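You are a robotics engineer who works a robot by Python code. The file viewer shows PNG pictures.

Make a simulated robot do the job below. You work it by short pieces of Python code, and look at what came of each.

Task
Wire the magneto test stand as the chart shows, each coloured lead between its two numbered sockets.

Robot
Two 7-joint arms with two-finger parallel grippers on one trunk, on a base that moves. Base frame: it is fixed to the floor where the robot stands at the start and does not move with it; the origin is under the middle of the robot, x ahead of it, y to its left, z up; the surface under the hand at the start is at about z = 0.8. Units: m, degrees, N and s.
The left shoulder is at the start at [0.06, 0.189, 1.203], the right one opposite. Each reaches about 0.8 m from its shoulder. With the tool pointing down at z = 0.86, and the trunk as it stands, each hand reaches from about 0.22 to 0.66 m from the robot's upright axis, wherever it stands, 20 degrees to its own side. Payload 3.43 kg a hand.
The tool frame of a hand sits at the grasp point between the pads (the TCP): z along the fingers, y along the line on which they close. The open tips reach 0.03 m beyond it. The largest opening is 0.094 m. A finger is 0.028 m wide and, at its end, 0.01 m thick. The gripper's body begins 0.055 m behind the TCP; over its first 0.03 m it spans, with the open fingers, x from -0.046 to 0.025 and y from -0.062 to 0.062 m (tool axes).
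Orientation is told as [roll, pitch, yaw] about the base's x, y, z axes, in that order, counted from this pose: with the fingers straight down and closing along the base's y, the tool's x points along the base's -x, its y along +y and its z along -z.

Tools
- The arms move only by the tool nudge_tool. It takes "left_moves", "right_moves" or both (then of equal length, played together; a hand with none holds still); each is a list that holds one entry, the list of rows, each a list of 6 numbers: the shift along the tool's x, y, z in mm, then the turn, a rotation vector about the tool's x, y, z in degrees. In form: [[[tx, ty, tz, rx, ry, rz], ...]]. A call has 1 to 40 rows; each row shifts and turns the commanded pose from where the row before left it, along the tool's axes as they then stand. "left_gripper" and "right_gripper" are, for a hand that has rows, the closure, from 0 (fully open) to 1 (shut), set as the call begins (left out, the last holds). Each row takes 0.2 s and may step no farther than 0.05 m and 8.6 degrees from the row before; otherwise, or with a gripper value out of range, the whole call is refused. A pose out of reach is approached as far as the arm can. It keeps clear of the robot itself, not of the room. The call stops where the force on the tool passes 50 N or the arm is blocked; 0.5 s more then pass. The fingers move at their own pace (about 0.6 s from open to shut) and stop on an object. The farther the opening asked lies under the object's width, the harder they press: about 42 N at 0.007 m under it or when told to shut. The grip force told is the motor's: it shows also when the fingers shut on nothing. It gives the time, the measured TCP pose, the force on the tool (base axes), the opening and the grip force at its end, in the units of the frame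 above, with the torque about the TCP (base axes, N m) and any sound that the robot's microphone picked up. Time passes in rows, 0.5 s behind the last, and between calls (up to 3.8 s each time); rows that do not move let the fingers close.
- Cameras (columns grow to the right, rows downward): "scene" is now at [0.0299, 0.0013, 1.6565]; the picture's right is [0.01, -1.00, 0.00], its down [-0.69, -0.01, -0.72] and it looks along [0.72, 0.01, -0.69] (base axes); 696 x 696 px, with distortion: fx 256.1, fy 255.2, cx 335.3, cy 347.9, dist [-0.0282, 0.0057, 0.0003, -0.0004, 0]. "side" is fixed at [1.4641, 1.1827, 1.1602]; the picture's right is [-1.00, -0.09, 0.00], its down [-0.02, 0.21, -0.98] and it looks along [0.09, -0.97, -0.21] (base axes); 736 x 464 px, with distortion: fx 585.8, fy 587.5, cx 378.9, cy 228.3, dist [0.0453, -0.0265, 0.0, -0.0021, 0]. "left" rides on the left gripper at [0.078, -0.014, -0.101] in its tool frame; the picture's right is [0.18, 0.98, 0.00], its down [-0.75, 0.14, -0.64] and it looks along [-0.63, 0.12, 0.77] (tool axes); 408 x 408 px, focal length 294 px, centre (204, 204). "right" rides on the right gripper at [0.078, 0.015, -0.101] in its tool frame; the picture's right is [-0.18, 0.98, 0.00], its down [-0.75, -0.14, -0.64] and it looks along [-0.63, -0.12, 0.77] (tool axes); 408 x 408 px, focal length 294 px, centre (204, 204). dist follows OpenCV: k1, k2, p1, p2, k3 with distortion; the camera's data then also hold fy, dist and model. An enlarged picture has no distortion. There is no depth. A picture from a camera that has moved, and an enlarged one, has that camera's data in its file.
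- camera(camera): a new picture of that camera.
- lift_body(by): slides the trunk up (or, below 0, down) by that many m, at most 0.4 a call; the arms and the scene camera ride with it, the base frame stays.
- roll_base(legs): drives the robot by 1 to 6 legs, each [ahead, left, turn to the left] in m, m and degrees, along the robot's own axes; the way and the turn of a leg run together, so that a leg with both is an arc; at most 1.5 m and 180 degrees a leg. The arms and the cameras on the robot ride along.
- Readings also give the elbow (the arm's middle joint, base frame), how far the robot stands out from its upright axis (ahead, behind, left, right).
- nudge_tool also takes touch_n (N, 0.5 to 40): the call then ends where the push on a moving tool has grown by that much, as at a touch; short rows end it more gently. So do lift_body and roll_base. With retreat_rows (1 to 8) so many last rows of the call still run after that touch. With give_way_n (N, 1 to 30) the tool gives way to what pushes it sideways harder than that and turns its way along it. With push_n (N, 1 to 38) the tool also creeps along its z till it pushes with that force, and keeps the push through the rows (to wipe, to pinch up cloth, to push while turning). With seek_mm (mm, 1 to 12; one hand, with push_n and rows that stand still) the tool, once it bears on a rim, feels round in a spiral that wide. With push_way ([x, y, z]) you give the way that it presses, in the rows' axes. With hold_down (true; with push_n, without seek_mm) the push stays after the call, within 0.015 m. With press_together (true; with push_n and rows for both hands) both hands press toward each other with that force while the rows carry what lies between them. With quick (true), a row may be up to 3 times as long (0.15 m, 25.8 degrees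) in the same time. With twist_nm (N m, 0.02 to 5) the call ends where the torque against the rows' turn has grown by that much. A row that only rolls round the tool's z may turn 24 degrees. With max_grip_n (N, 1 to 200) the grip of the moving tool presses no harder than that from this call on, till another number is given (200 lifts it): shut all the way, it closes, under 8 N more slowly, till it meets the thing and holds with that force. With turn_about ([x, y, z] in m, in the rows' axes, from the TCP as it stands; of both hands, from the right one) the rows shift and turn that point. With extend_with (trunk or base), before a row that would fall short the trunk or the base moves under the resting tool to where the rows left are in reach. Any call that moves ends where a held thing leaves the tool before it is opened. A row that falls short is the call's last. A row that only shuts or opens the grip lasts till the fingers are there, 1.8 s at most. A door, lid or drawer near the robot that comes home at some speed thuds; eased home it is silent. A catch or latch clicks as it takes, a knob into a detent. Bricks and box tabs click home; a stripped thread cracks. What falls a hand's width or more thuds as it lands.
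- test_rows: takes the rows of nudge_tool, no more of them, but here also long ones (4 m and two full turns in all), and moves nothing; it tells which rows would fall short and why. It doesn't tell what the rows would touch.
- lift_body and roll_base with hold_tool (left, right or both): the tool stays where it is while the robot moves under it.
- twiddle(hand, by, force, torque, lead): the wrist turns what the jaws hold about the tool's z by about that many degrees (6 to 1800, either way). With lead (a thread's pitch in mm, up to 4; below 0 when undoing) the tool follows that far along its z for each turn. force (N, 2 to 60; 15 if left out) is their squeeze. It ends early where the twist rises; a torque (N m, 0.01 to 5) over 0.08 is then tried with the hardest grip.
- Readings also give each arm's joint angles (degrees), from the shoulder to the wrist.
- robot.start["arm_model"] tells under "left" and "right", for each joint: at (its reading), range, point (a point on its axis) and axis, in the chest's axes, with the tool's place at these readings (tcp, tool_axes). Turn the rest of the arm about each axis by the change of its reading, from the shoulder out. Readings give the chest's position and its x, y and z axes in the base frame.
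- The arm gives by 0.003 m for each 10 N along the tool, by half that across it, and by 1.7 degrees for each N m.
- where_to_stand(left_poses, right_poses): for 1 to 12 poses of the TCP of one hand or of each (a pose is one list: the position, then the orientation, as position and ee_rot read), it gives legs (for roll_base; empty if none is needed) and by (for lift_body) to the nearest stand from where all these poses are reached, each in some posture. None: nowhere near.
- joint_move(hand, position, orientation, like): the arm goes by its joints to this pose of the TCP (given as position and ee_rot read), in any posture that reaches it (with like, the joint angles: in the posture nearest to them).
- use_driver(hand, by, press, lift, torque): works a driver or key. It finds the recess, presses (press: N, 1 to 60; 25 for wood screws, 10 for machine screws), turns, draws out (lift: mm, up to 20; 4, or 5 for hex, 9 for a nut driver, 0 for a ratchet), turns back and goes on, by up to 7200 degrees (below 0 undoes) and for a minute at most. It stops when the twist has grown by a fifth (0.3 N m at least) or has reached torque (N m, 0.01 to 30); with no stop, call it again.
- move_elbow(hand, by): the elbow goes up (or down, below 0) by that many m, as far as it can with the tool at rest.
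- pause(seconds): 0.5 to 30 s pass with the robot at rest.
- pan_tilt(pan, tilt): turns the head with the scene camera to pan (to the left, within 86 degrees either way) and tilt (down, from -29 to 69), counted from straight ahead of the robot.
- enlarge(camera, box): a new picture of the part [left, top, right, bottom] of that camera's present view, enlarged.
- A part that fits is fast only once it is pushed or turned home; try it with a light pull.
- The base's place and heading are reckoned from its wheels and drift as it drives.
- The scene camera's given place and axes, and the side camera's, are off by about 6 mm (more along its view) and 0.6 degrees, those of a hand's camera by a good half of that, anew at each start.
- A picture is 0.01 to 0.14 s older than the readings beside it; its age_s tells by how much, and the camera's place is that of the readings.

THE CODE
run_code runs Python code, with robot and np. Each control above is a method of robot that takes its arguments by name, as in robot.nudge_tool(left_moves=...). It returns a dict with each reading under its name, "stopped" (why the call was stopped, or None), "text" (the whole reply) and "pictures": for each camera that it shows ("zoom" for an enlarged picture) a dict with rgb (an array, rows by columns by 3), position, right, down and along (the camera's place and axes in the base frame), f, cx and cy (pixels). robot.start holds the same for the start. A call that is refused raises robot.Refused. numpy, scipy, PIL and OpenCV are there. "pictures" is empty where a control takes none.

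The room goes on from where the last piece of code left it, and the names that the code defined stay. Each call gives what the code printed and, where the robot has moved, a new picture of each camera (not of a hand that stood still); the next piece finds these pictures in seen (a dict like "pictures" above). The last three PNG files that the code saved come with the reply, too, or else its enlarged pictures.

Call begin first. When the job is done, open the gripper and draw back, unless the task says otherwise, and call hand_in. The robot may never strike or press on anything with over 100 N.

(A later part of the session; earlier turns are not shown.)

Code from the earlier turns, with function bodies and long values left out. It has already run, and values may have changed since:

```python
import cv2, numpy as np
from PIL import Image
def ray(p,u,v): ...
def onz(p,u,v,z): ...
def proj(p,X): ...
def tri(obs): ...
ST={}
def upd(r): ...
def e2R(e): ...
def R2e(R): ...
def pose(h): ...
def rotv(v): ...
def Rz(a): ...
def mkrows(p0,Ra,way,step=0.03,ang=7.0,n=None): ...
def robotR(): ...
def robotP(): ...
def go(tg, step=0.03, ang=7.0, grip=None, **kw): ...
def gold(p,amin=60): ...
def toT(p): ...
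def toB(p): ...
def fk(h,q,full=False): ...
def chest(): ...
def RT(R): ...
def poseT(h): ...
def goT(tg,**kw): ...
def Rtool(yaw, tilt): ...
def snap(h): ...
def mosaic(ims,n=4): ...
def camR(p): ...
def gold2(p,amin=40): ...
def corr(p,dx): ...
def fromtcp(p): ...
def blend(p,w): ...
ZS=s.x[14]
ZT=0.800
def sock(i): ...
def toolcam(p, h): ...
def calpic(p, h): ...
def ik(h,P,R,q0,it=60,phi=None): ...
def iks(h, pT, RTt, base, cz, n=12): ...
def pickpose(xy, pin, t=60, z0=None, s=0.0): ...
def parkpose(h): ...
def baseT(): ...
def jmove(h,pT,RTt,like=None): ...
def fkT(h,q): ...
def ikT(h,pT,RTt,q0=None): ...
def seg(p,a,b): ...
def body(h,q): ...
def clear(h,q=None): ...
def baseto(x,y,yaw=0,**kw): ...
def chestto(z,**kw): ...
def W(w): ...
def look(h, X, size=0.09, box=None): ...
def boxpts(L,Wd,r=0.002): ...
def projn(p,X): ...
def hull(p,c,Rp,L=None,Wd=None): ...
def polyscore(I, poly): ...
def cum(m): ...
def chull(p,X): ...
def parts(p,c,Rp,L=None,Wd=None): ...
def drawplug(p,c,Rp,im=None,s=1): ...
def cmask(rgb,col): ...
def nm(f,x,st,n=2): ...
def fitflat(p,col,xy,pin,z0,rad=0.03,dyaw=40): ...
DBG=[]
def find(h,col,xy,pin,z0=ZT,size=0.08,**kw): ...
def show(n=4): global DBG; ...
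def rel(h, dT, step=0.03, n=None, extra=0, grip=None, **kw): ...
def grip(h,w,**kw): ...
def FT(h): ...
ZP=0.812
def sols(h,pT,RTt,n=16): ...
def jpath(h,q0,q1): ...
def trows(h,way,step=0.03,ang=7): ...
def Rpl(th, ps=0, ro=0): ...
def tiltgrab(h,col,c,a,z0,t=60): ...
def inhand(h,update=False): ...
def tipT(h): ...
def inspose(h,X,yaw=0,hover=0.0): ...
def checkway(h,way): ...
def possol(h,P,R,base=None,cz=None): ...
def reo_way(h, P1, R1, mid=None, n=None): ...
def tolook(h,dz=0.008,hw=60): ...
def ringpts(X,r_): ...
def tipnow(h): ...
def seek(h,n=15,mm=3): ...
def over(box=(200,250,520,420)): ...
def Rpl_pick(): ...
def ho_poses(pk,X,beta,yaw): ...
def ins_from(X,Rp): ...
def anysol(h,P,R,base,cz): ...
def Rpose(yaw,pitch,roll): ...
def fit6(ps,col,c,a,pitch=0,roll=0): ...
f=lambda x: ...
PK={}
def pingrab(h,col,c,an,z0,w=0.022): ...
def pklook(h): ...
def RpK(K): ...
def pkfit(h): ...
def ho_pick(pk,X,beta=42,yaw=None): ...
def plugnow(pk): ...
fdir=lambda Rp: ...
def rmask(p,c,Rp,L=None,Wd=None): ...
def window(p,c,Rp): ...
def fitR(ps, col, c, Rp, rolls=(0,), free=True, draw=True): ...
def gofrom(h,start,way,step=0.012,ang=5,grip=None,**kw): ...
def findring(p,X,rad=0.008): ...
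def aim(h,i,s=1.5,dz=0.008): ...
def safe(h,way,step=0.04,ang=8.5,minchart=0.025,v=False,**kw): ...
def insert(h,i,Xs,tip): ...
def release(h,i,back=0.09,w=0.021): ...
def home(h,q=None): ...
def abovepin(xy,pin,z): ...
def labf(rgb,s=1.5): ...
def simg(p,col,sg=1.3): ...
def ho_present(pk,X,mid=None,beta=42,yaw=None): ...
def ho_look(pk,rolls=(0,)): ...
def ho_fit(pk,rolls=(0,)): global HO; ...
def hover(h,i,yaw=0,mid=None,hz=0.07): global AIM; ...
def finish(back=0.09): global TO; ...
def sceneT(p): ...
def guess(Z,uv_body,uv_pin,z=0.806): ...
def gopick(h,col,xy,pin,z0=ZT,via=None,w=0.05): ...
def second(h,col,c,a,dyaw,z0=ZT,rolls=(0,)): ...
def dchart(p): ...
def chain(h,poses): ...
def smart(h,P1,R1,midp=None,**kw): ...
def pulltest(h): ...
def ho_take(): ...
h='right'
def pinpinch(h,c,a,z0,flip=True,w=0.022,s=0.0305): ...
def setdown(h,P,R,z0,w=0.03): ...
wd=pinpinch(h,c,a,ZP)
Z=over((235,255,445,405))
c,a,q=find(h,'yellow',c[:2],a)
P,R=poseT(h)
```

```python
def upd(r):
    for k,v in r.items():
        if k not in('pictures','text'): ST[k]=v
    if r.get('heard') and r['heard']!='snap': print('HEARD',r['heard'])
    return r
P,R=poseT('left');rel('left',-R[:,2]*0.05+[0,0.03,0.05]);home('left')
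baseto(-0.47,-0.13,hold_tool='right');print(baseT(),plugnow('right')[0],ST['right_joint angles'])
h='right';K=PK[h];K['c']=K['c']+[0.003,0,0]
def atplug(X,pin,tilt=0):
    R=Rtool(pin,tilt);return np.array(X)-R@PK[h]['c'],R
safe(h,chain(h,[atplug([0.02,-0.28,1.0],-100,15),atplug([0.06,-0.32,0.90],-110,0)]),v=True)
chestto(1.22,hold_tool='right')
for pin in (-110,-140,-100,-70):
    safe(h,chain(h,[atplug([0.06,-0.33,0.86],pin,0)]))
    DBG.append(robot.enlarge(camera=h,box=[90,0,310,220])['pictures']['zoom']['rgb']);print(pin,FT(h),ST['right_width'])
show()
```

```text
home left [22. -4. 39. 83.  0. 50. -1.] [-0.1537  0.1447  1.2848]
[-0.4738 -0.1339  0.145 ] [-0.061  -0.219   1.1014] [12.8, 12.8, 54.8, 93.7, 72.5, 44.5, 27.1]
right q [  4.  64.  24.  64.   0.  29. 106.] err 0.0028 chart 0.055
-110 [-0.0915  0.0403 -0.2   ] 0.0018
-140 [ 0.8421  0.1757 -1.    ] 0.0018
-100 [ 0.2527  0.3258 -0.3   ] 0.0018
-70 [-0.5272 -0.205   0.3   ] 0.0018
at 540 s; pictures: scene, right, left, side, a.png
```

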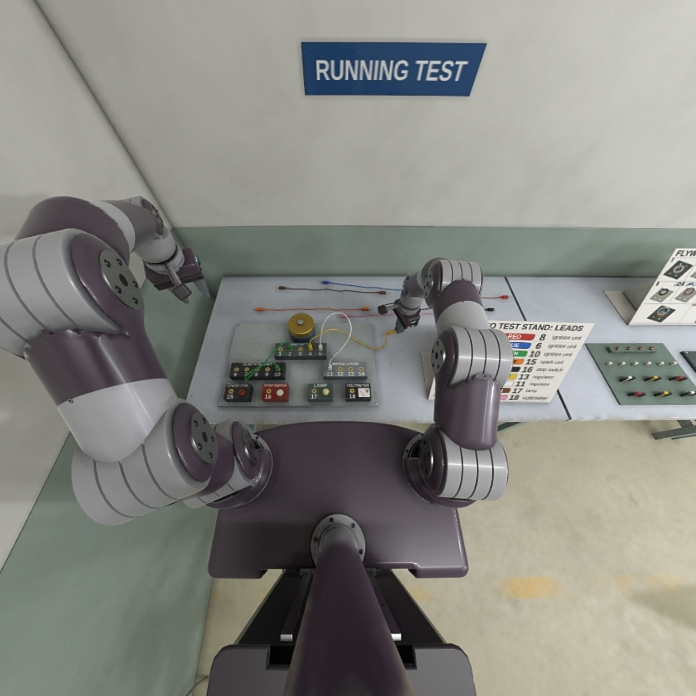

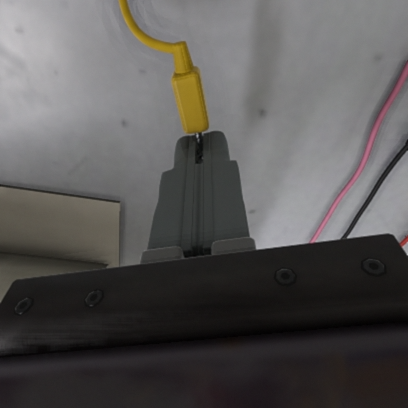

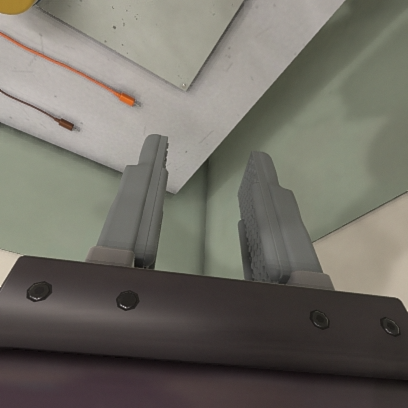

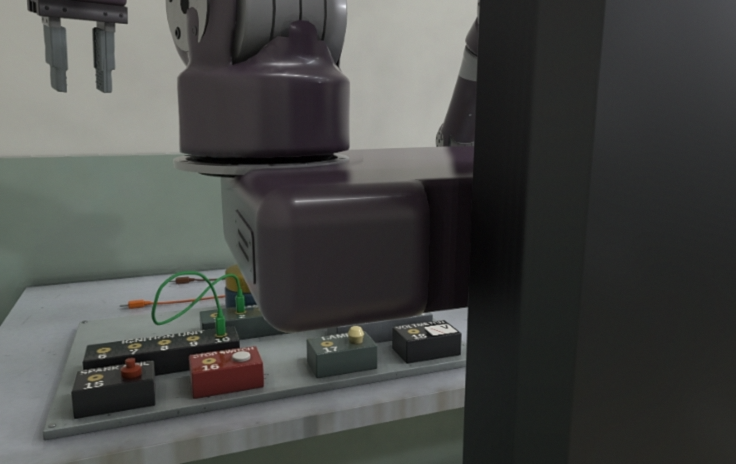

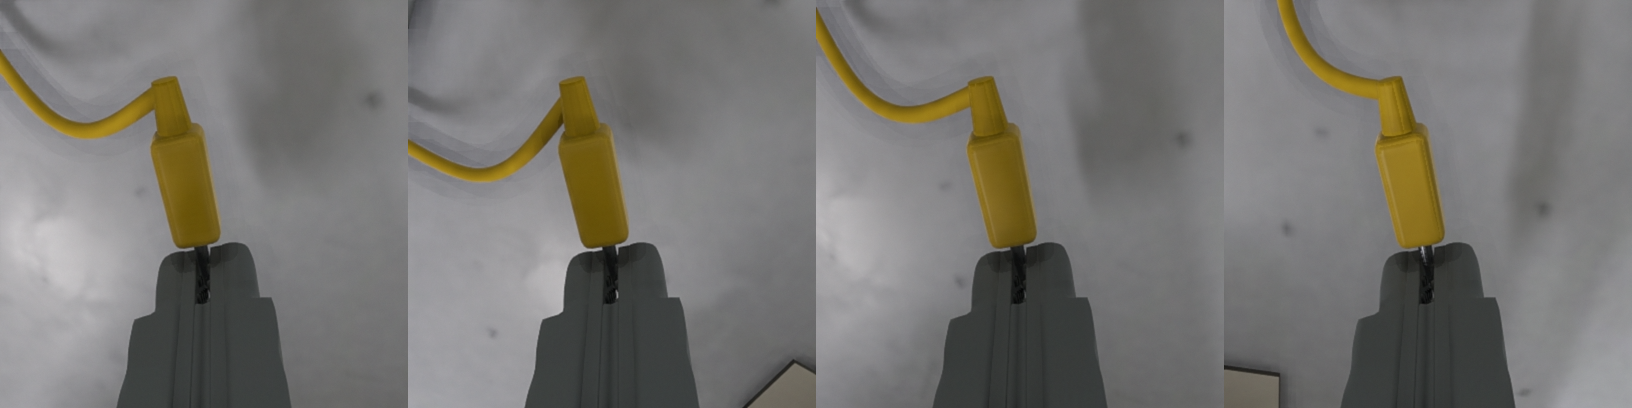

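```python
Xp=np.array([0.07,-0.33,0.90])
def atR(R): return Xp-R@PK[h]['c'],R
Rb0=Rtool(-70,0)
safe(h,chain(h,[atR(Rb0)]))
for ro in (0,30,55,0,-12):
    R=Rb0@rotv([ro,0,0]);
    try: safe(h,chain(h,[atR(R)]))
    except RuntimeError as e: print(ro,e);continue
    DBG.append(robot.enlarge(camera=h,box=[60,0,340,280])['pictures']['zoom']['rgb']);print(ro,np.round(R[:,2],2),FT(h),ST['right_width'])
safe(h,chain(h,[atR(Rb0)]))
show()
```

```text
0 [ 0.  0. -1.] [ 0.7213 -0.0989  0.    ] 0.0018
30 right chart 0.073 q [  1.  70.   0.  72. -12.  52.  77.] right hand would fall short: row 3, 4, 5 (row 3: joint 6 at its end (1 is at the shoulder); short by 0.002 m and 6.0 degrees; no clear posture reaches the last pose from here; it does with the base 0.2 m ahead and 0.0 to the left; it does with the tool turned 
55 right chart 0.062 q [ -1.  82. -22.  91. -18.  52.  82.] right hand would fall short: row 2, 3, 4, 5, 6, 7, 8 (row 2: joint 6 at its end (1 is at the shoulder); short by 0.002 m and 4.0 degrees; no clear posture reaches the last pose from here; it does with the base 0.141 m ahead and 0.141 to the left and the trunk 
0 [ 0.  0. -1.] [-0.0841  0.8018 -0.8   ] 0.0018
-12 [ 0.2   0.07 -0.98] [-0.1318 -0.0512 -0.1   ] 0.0018
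at 543 s; pictures: scene, right, side, a.png
```

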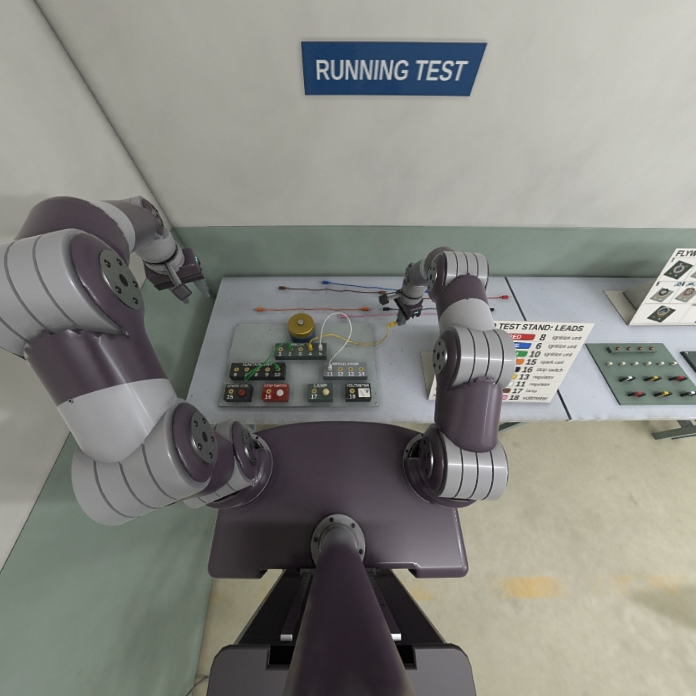

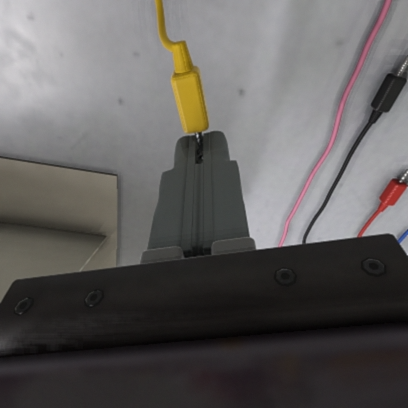

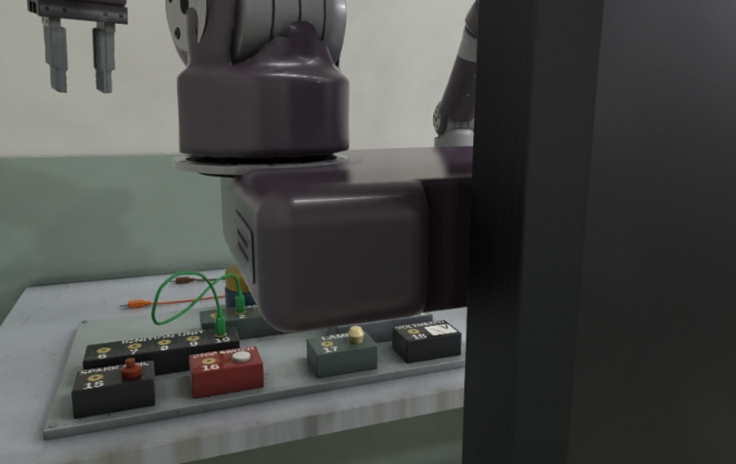

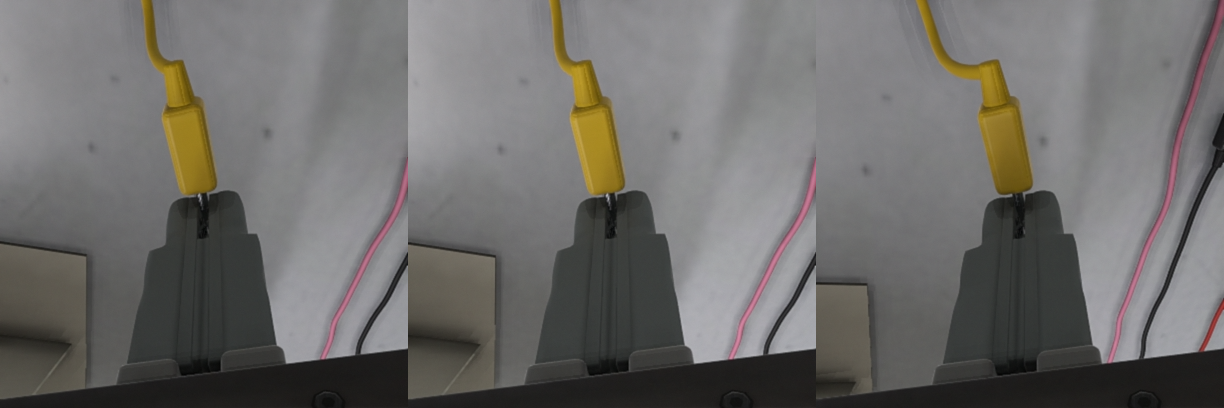

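```python
Xp=np.array([0.08,-0.29,0.92]);Rb0=Rtool(-80,0)
safe(h,chain(h,[atR(Rb0)]))
for ro in (-25,-50,-70):
    R=Rb0@rotv([ro,0,0]);
    try: safe(h,chain(h,[atR(R)]),v=True)
    except RuntimeError as e: print(ro,str(e)[:200]);continue
    DBG.append(robot.enlarge(camera=h,box=[60,0,340,280])['pictures']['zoom']['rgb']);print(ro,np.round(R[:,2],2),FT(h),ST['right_width'])
safe(h,chain(h,[atR(Rb0)]),v=True);DBG.append(robot.enlarge(camera=h,box=[60,0,340,280])['pictures']['zoom']['rgb'])
show()
```

```text
right q [ 3. 29. 54. 66. 42.  8. 37.] err 0.0021 chart 0.073
-25 [ 0.42  0.07 -0.91] [ 0.2233  0.011  -0.4   ] 0.0018
right q [  6.  17.  89.  51. 153.  28. -76.] err 0.0018 chart 0.056
-50 [ 0.75  0.13 -0.64] [-0.1025  0.2636 -0.7   ] 0.0018
right q [  8.  28.  93.  44. 159.  56. -84.] err 0.0036 chart 0.05
-70 [ 0.93  0.16 -0.34] [-0.2636 -0.1025  0.7   ] 0.0018
right q [ 0. 56. 12. 74.  0. 36. 80.] err 0.0049 chart 0.051
at 553 s; pictures: scene, right, side, a.png
```

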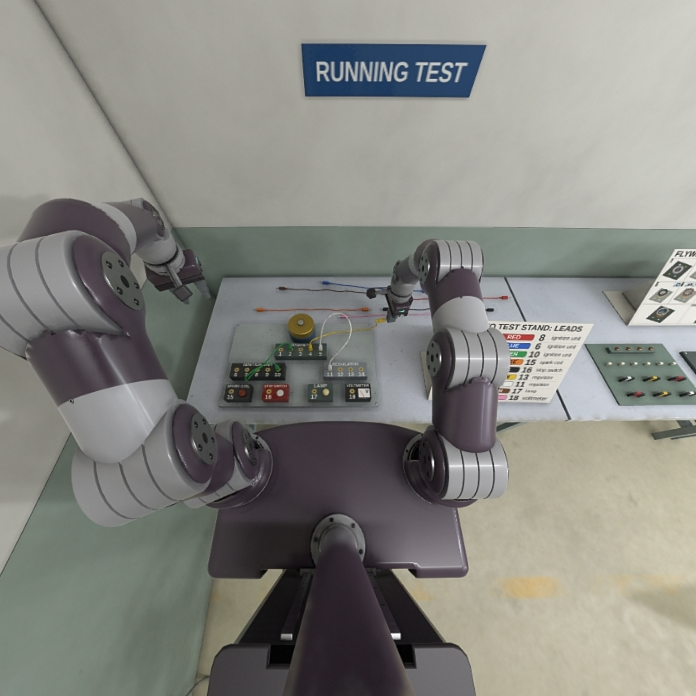

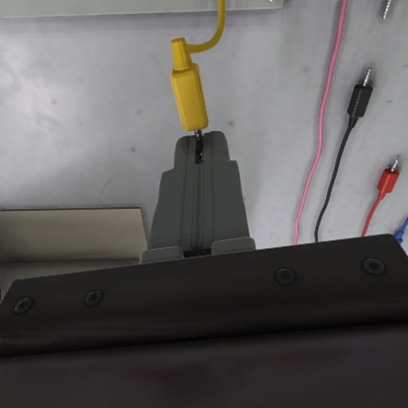

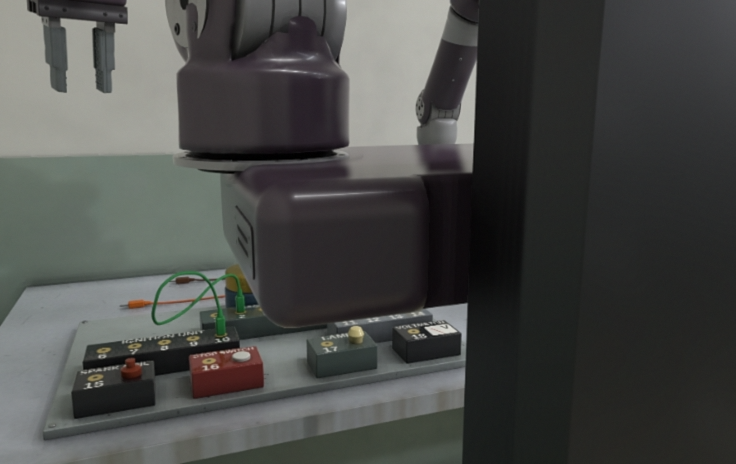

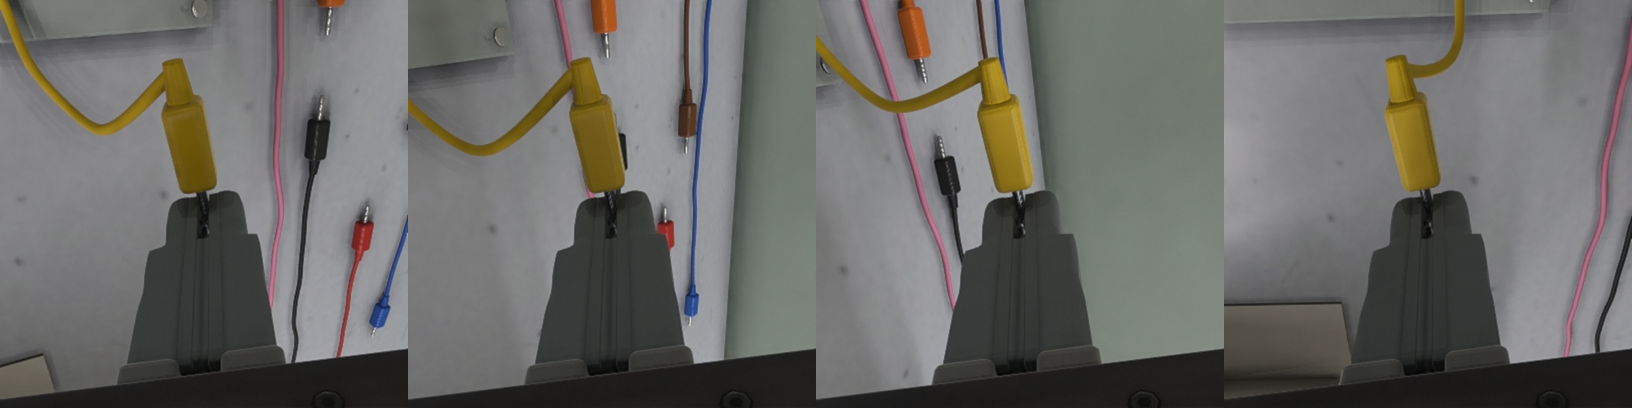

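```python
PK[h]['c']=PK[h]['c']+[0.002,0,0]
P,R=atplug([0.115,-0.34,0.84],-38)
safe(h,chain(h,[(P,R)]),v=True)
setdown(h,P,R,ZT)
c,a,q=find(h,'yellow',[0.115,-0.34],-38,size=0.12)
P,R=pickpose(c[:2],a,z0=ZT)
for cz in (1.15,1.2):
  for bx in (-0.45,-0.5):
    print(cz,bx,possol(h,P,R,(bx,-0.134,0),cz))
show()
```

```text
right q [ 4. 89. -1. 38. -0. 55. 34.] err 0.0021 chart 0.088
down True [ 0.1413 -0.3612  0.8298]
find yellow [ 0.1251 -0.3598  0.806 ] -83.5 q 0.87
1.15 -0.45 []
1.15 -0.5 []
1.2 -0.45 []
1.2 -0.5 []
at 561 s; pictures: scene, right, side, a.png
```

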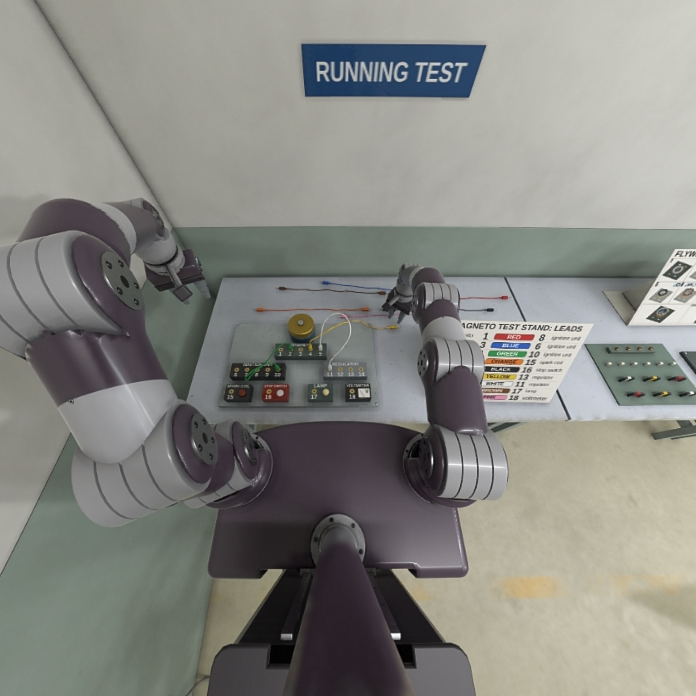

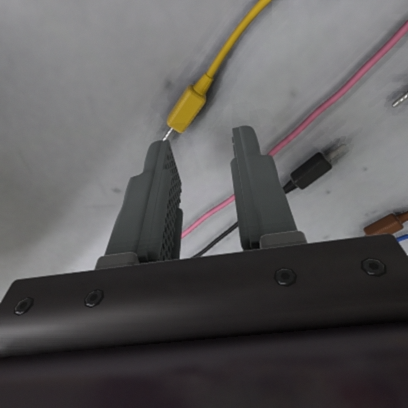

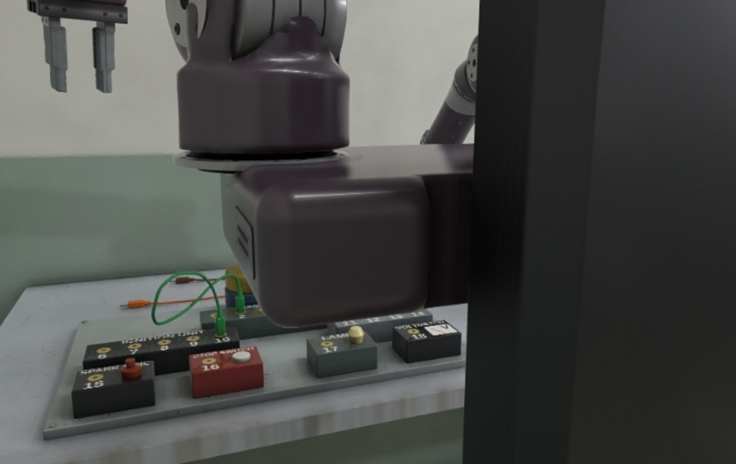

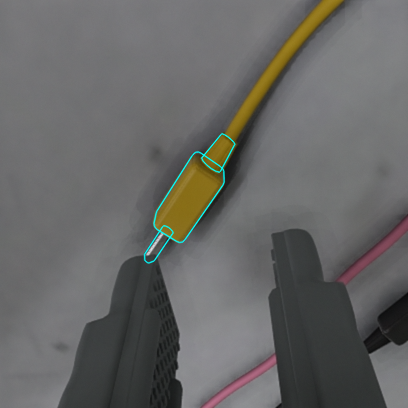

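```python
P,R=abovepin(c[:2],a,0.875)
safe(h,chain(h,[(P+[0,0,0.01],R),(P,R)]),v=True,grip={h:W(0.05)})
c,a,q=find(h,'yellow',c[:2],a);assert q>0.8
pingrab(h,'yellow',c,[a,0,0],ZT);assert 0.001<ST[h+'_width']<0.004
safe(h,chain(h,[atplug([0.10,-0.31,0.88],-85,5),atplug([0.05,-0.26,0.97],-95,20)]),v=True)
DBG.append(robot.camera(camera=h)['pictures'][h]['rgb'])
def baseto_hold(h,x,y):
    r=baseto(x,y,hold_tool=h);print('base',baseT(),np.round(ST[h+'_joint angles']))
chestto(1.27)
ho_present('right',[0.02,-0.22,1.07])
baseto_hold('right',-0.52,-0.21)
ho_present('right',[0.0,-0.22,1.07])
DBG.append(robot.camera(camera=h)['pictures'][h]['rgb']);show()
```

```text
right q [ 8. 84. -2. 49.  0. 49. 76.] err 0.0015 chart 0.079
find yellow [ 0.1245 -0.3593  0.806 ] -84.7 q 0.93
touch True dz -0.0001 [-0.2855  0.3442  0.    ]
width 0.0018 42.2 [ 0.1318  0.0512 -0.5   ]
right q [ 6. 48. 10. 87. 32. 39. 63.] err 0.0027 chart 0.066
right q [11. 37. 20. 98. 69. 46. 35.] err 0.0014 chart 0.088
base [-0.5227 -0.2085  0.345 ] [-1. 44. 16. 90. 71. 43. 47.]
right q [-1. 40. 18. 94. 74. 42. 42.] err 0.0031 chart 0.093
at 577 s; pictures: scene, right, left, side, a.png
```

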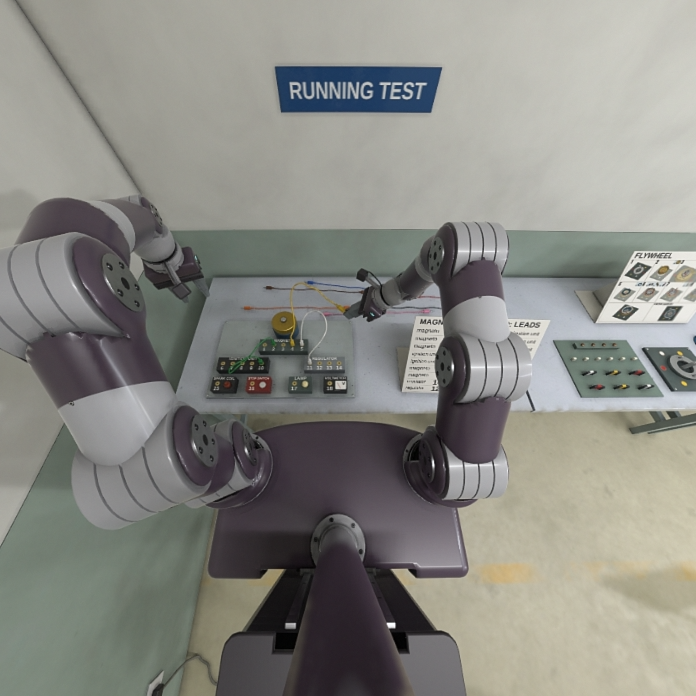

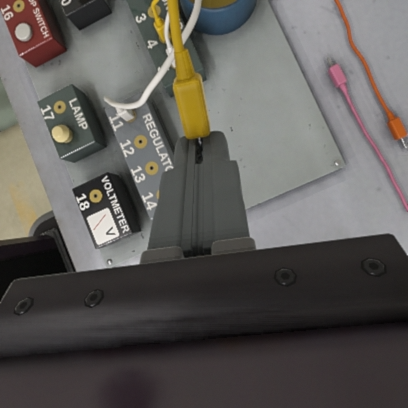

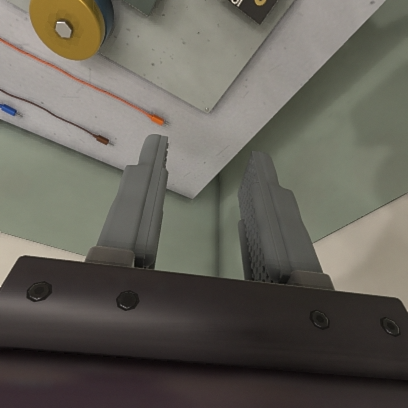

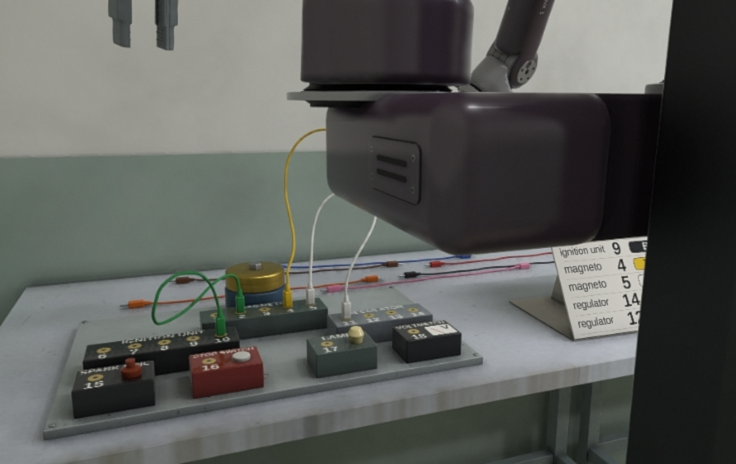

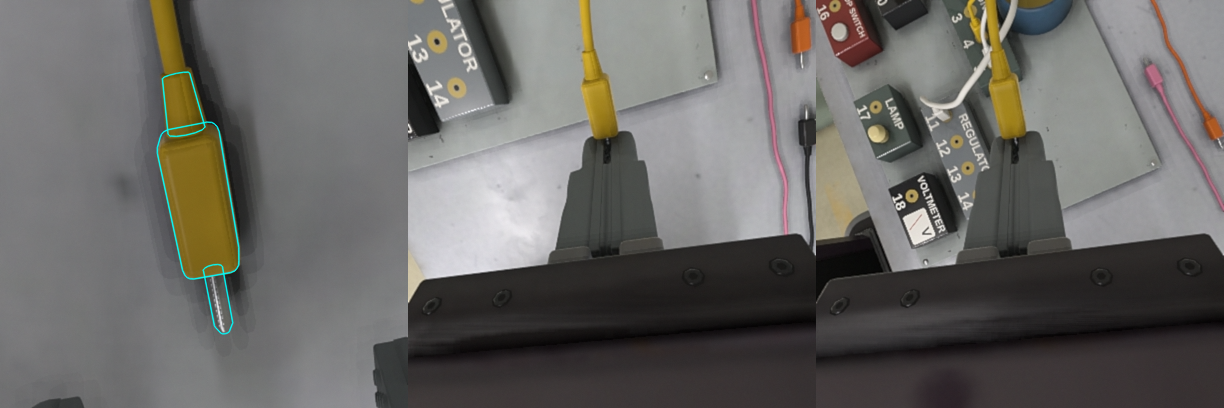

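```python
ho_look('right');assert HO['q']>0.85
ho_take();rel('right',[0,0.02,0.06]);home('right')
h='left'
P1,R1=inspose(h,[-0.07,-0.24,ZS],-5,0.14);smart(h,P1,R1,v=True)
baseto_hold(h,-0.59,-0.17);chestto(1.22,hold_tool=h)
P1,R1=inspose(h,[-0.10,-0.22,ZS],0,0.05);safe(h,chain(h,[(P1,R1)]),v=True)
hover(h,13,hz=0.035);show()
```

```text
left q [ -1.   6.  73.  71.  89.  48. -76.] err 0.0012 chart 0.287
fitR [-1.1  0.8  0.5 -2.2 -2.  -0.6  0.   1. ] q 0.94
between fingers (along, across, turn) [-0.4  0.6  0. ] q 0.87
width 0.0111 [-0.4796  0.6481 -0.7   ]
home right [ 15.  10.  10. 101.   0.  48.   0.] [-0.0661 -0.5006  1.2634]
left q [-38.  31.  27. 107.  55. -19. -24.] err 0.0015 chart 0.166
base [-0.5911 -0.1704  0.245 ] [-36.  50.   4. 101.  86. -15. -58.]
left q [-38.  46.  18.  98.  72. -19. -37.] err 0.0007 chart 0.166
left q [-31.  46.  28.  90.  52. -19. -24.] err 0.0017 chart 0.193
ring-model [ 2.8 -2.8  0. ] q 0.96 tip-ring [-1.5  2.3 15.5]
at 604 s; pictures: scene, right, left, side, a.png
```

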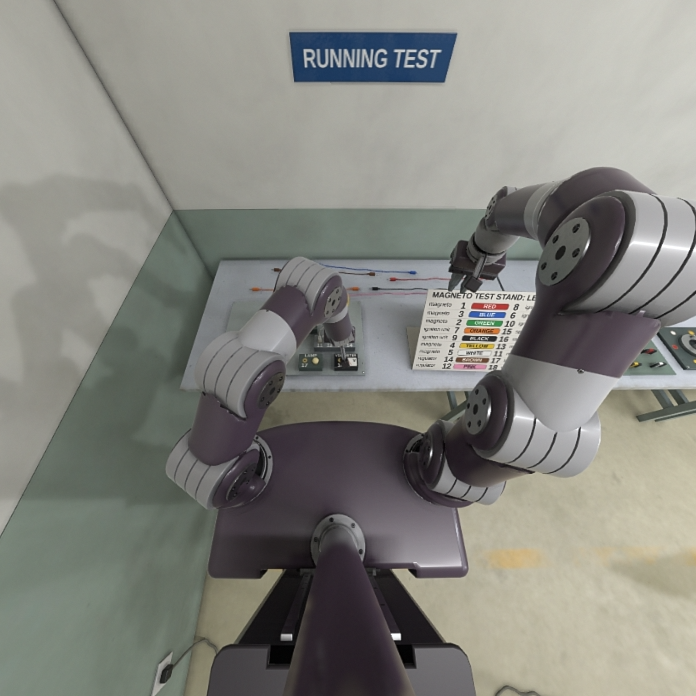

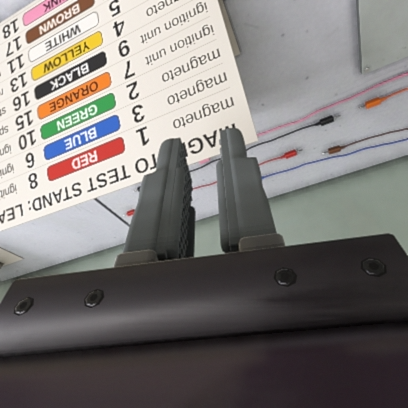

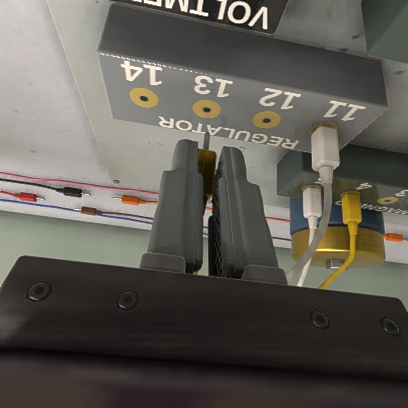

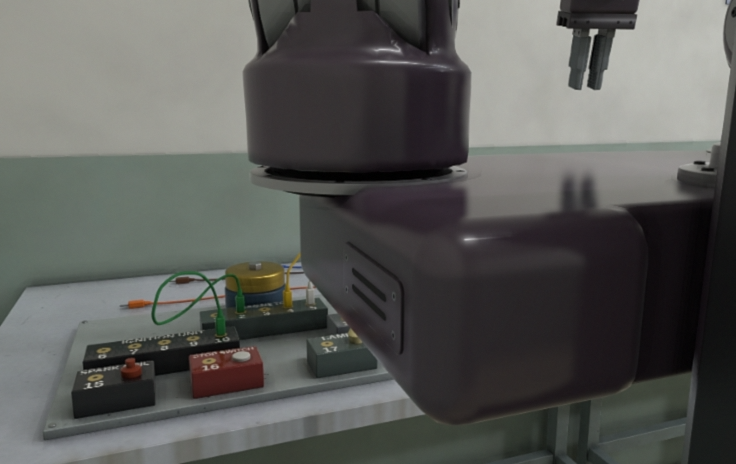

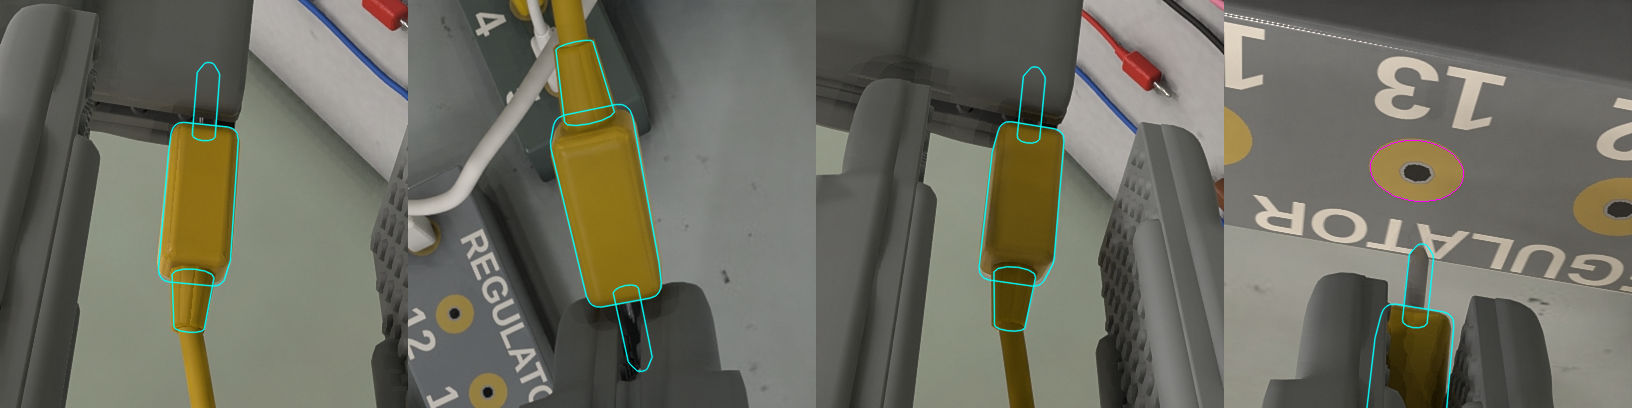

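```python
finish()
rel('left',[-0.02,0,0.18]);home('left')
show()
Z=over((215,235,425,385));Image.fromarray(Z['rgb']).save('b.png')
```

```text
ring-model [ 3.4 -2.   0. ] q 0.92 tip-ring [0.9 0.7 4.8]
seek: heard snap depth -12.0 [-0.0016, 0.005, -0.0143] it sank and bears again, or is held from two sides; the comm [-1.135 -0.593  3.1  ]
pull Fz [3.37, 0.39, -2.49] rose 0.3 None press 12.14 dz -0.1 None
done 13 yellow [-37.  32.  34. 102.  50. -24. -15.]
home left [ 22.  21. -14. 113.  -0.  48.   0.] [-0.1561  0.176   1.2116]
at 629 s; pictures: scene, left, side, a.png, b.png
```

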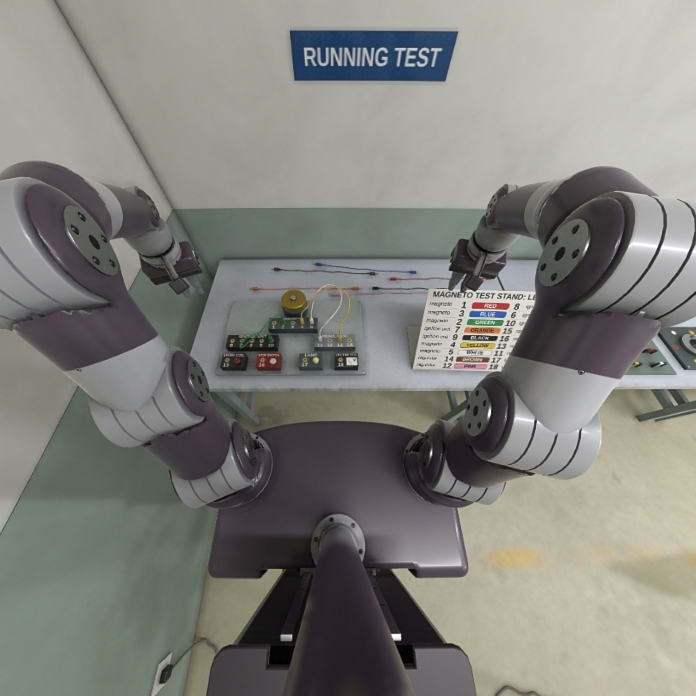

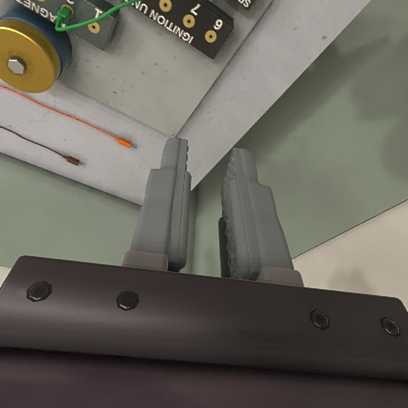

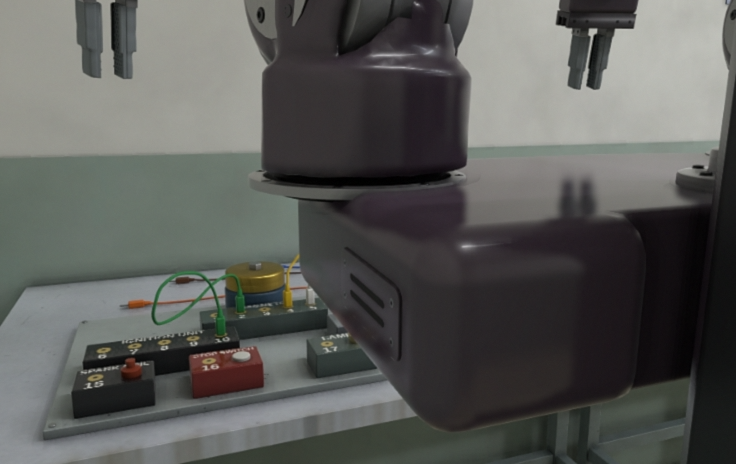

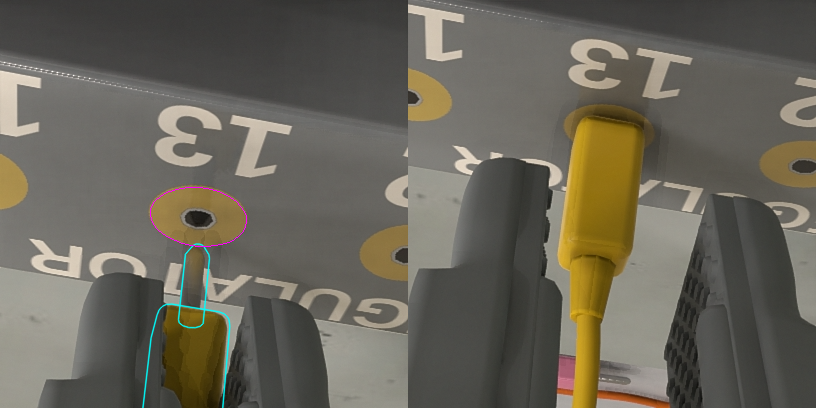

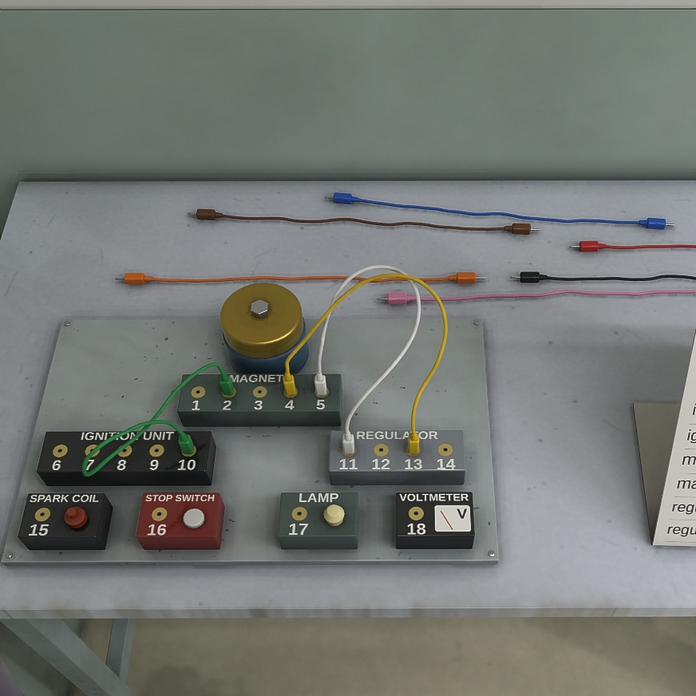

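```python
baseto(-0.39,-0.24);print(baseT())
h='left';xy=[0.178,-0.158];pin=92
P,R=abovepin(xy,pin,0.875)
safe(h,chain(h,[([0.12,-0.02,1.13],Rtool(60,0)),(P+[0.0,0.02,0.12],R),(P,R)]),v=True,grip={h:W(0.04)})
c,a,q=find(h,'pink',xy,pin);assert q>0.85
pingrab(h,'pink',c,[a,0,0],ZT,w=0.018);assert 0.001<ST[h+'_width']<0.004
def atplug(X,pin,tilt=0,roll=0):
    R=Rtool(pin,tilt)@rotv([roll,0,0]);return np.array(X)-R@PK[h]['c'],R
safe(h,chain(h,[atplug([0.178,-0.14,0.85],90),atplug([0.175,-0.08,0.93],90,0,10),atplug([0.17,0.05,0.94],90,0,10)]),v=True)
show()
Z=over((290,270,500,410));Image.fromarray(Z['rgb']).save('b.png')
```

```text
[-0.3836 -0.2435  0.145 ]
left q [ -9.  74.  -2.  72.  -0.  36. 101.] err 0.005 chart 0.28
find pink [ 0.1759 -0.158   0.806 ] 92.0 q 0.95
touch True dz 0.0006 [-0.3149  0.0293  0.    ]
width 0.0021 42.4 [ 0.8347 -0.5859 -0.4   ]
left q [16. 56.  2. 85.  6. 28. 68.] err 0.0037 chart 0.292
at 644 s; pictures: scene, right, left, side, a.png, b.png
```

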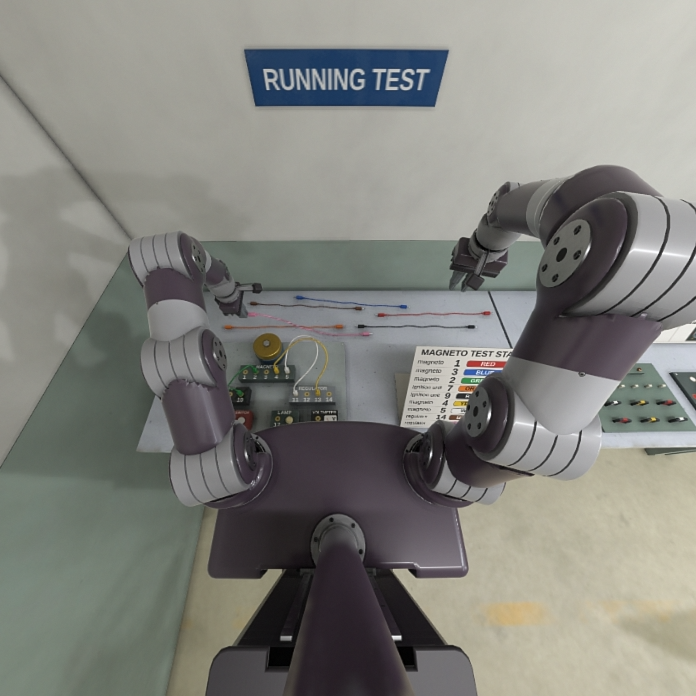

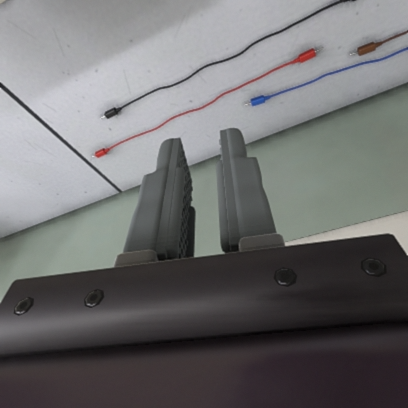

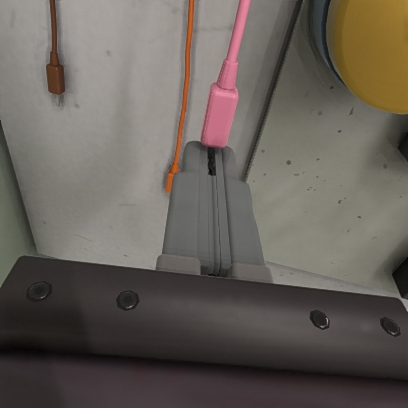

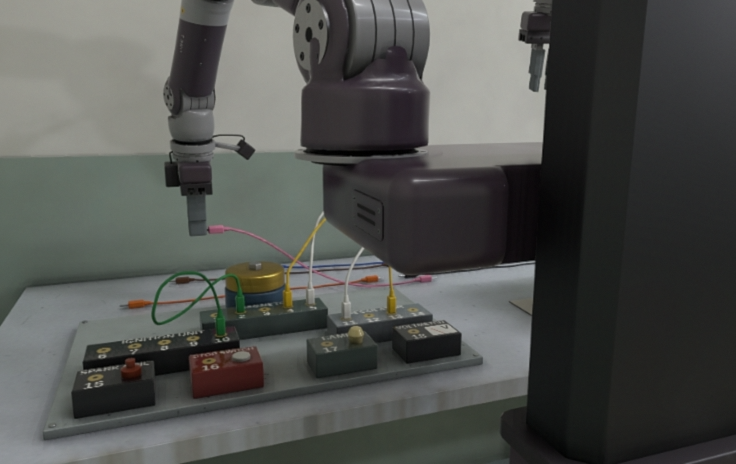

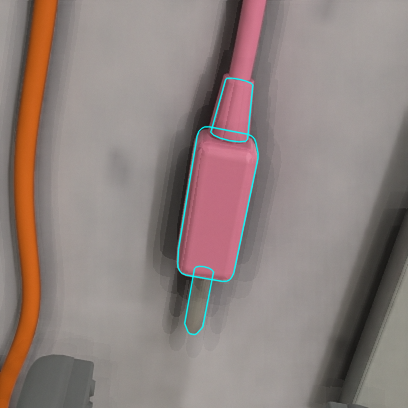

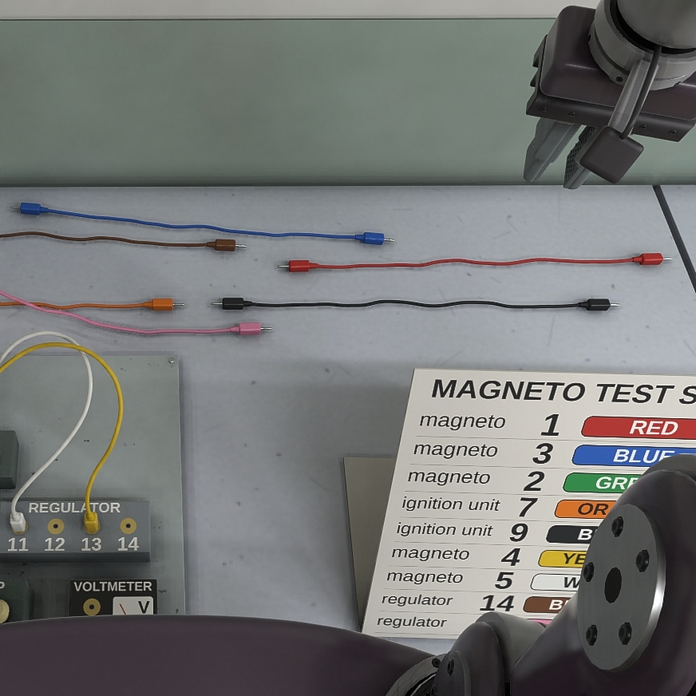

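```python
safe(h,chain(h,[atplug([0.17,-0.05,1.02],90,5,5),atplug([0.15,-0.24,1.05],95,25)]),v=True)
chestto(1.25,hold_tool=h)
ho_present('left',[0.12,-0.28,1.06])
baseto(-0.54,-0.245);print(baseT(),plugnow('left')[0],clear('right'))
ho_look('left');show()
```

```text
left q [-8. 45.  2. 88. 36. 45. 77.] err 0.0024 chart 0.269
left q [ -9.  40.  13. 100.  81.  39.  42.] err 0.0023 chart 0.223
[-0.5447 -0.2378  0.245 ] [-0.037  -0.2801  1.0603] {'chart': np.float64(0.232), 'armlow': np.float64(1.341)}
right q [  8.  12.  54.  92.  88.  52. -85.] err 0.0011 chart 0.06
fitR [ 0.2 -0.2 -1.   0.5 -1.5 -0.2  0.4  0.8] q 0.95
at 656 s; pictures: scene, right, left, side, a.png
```

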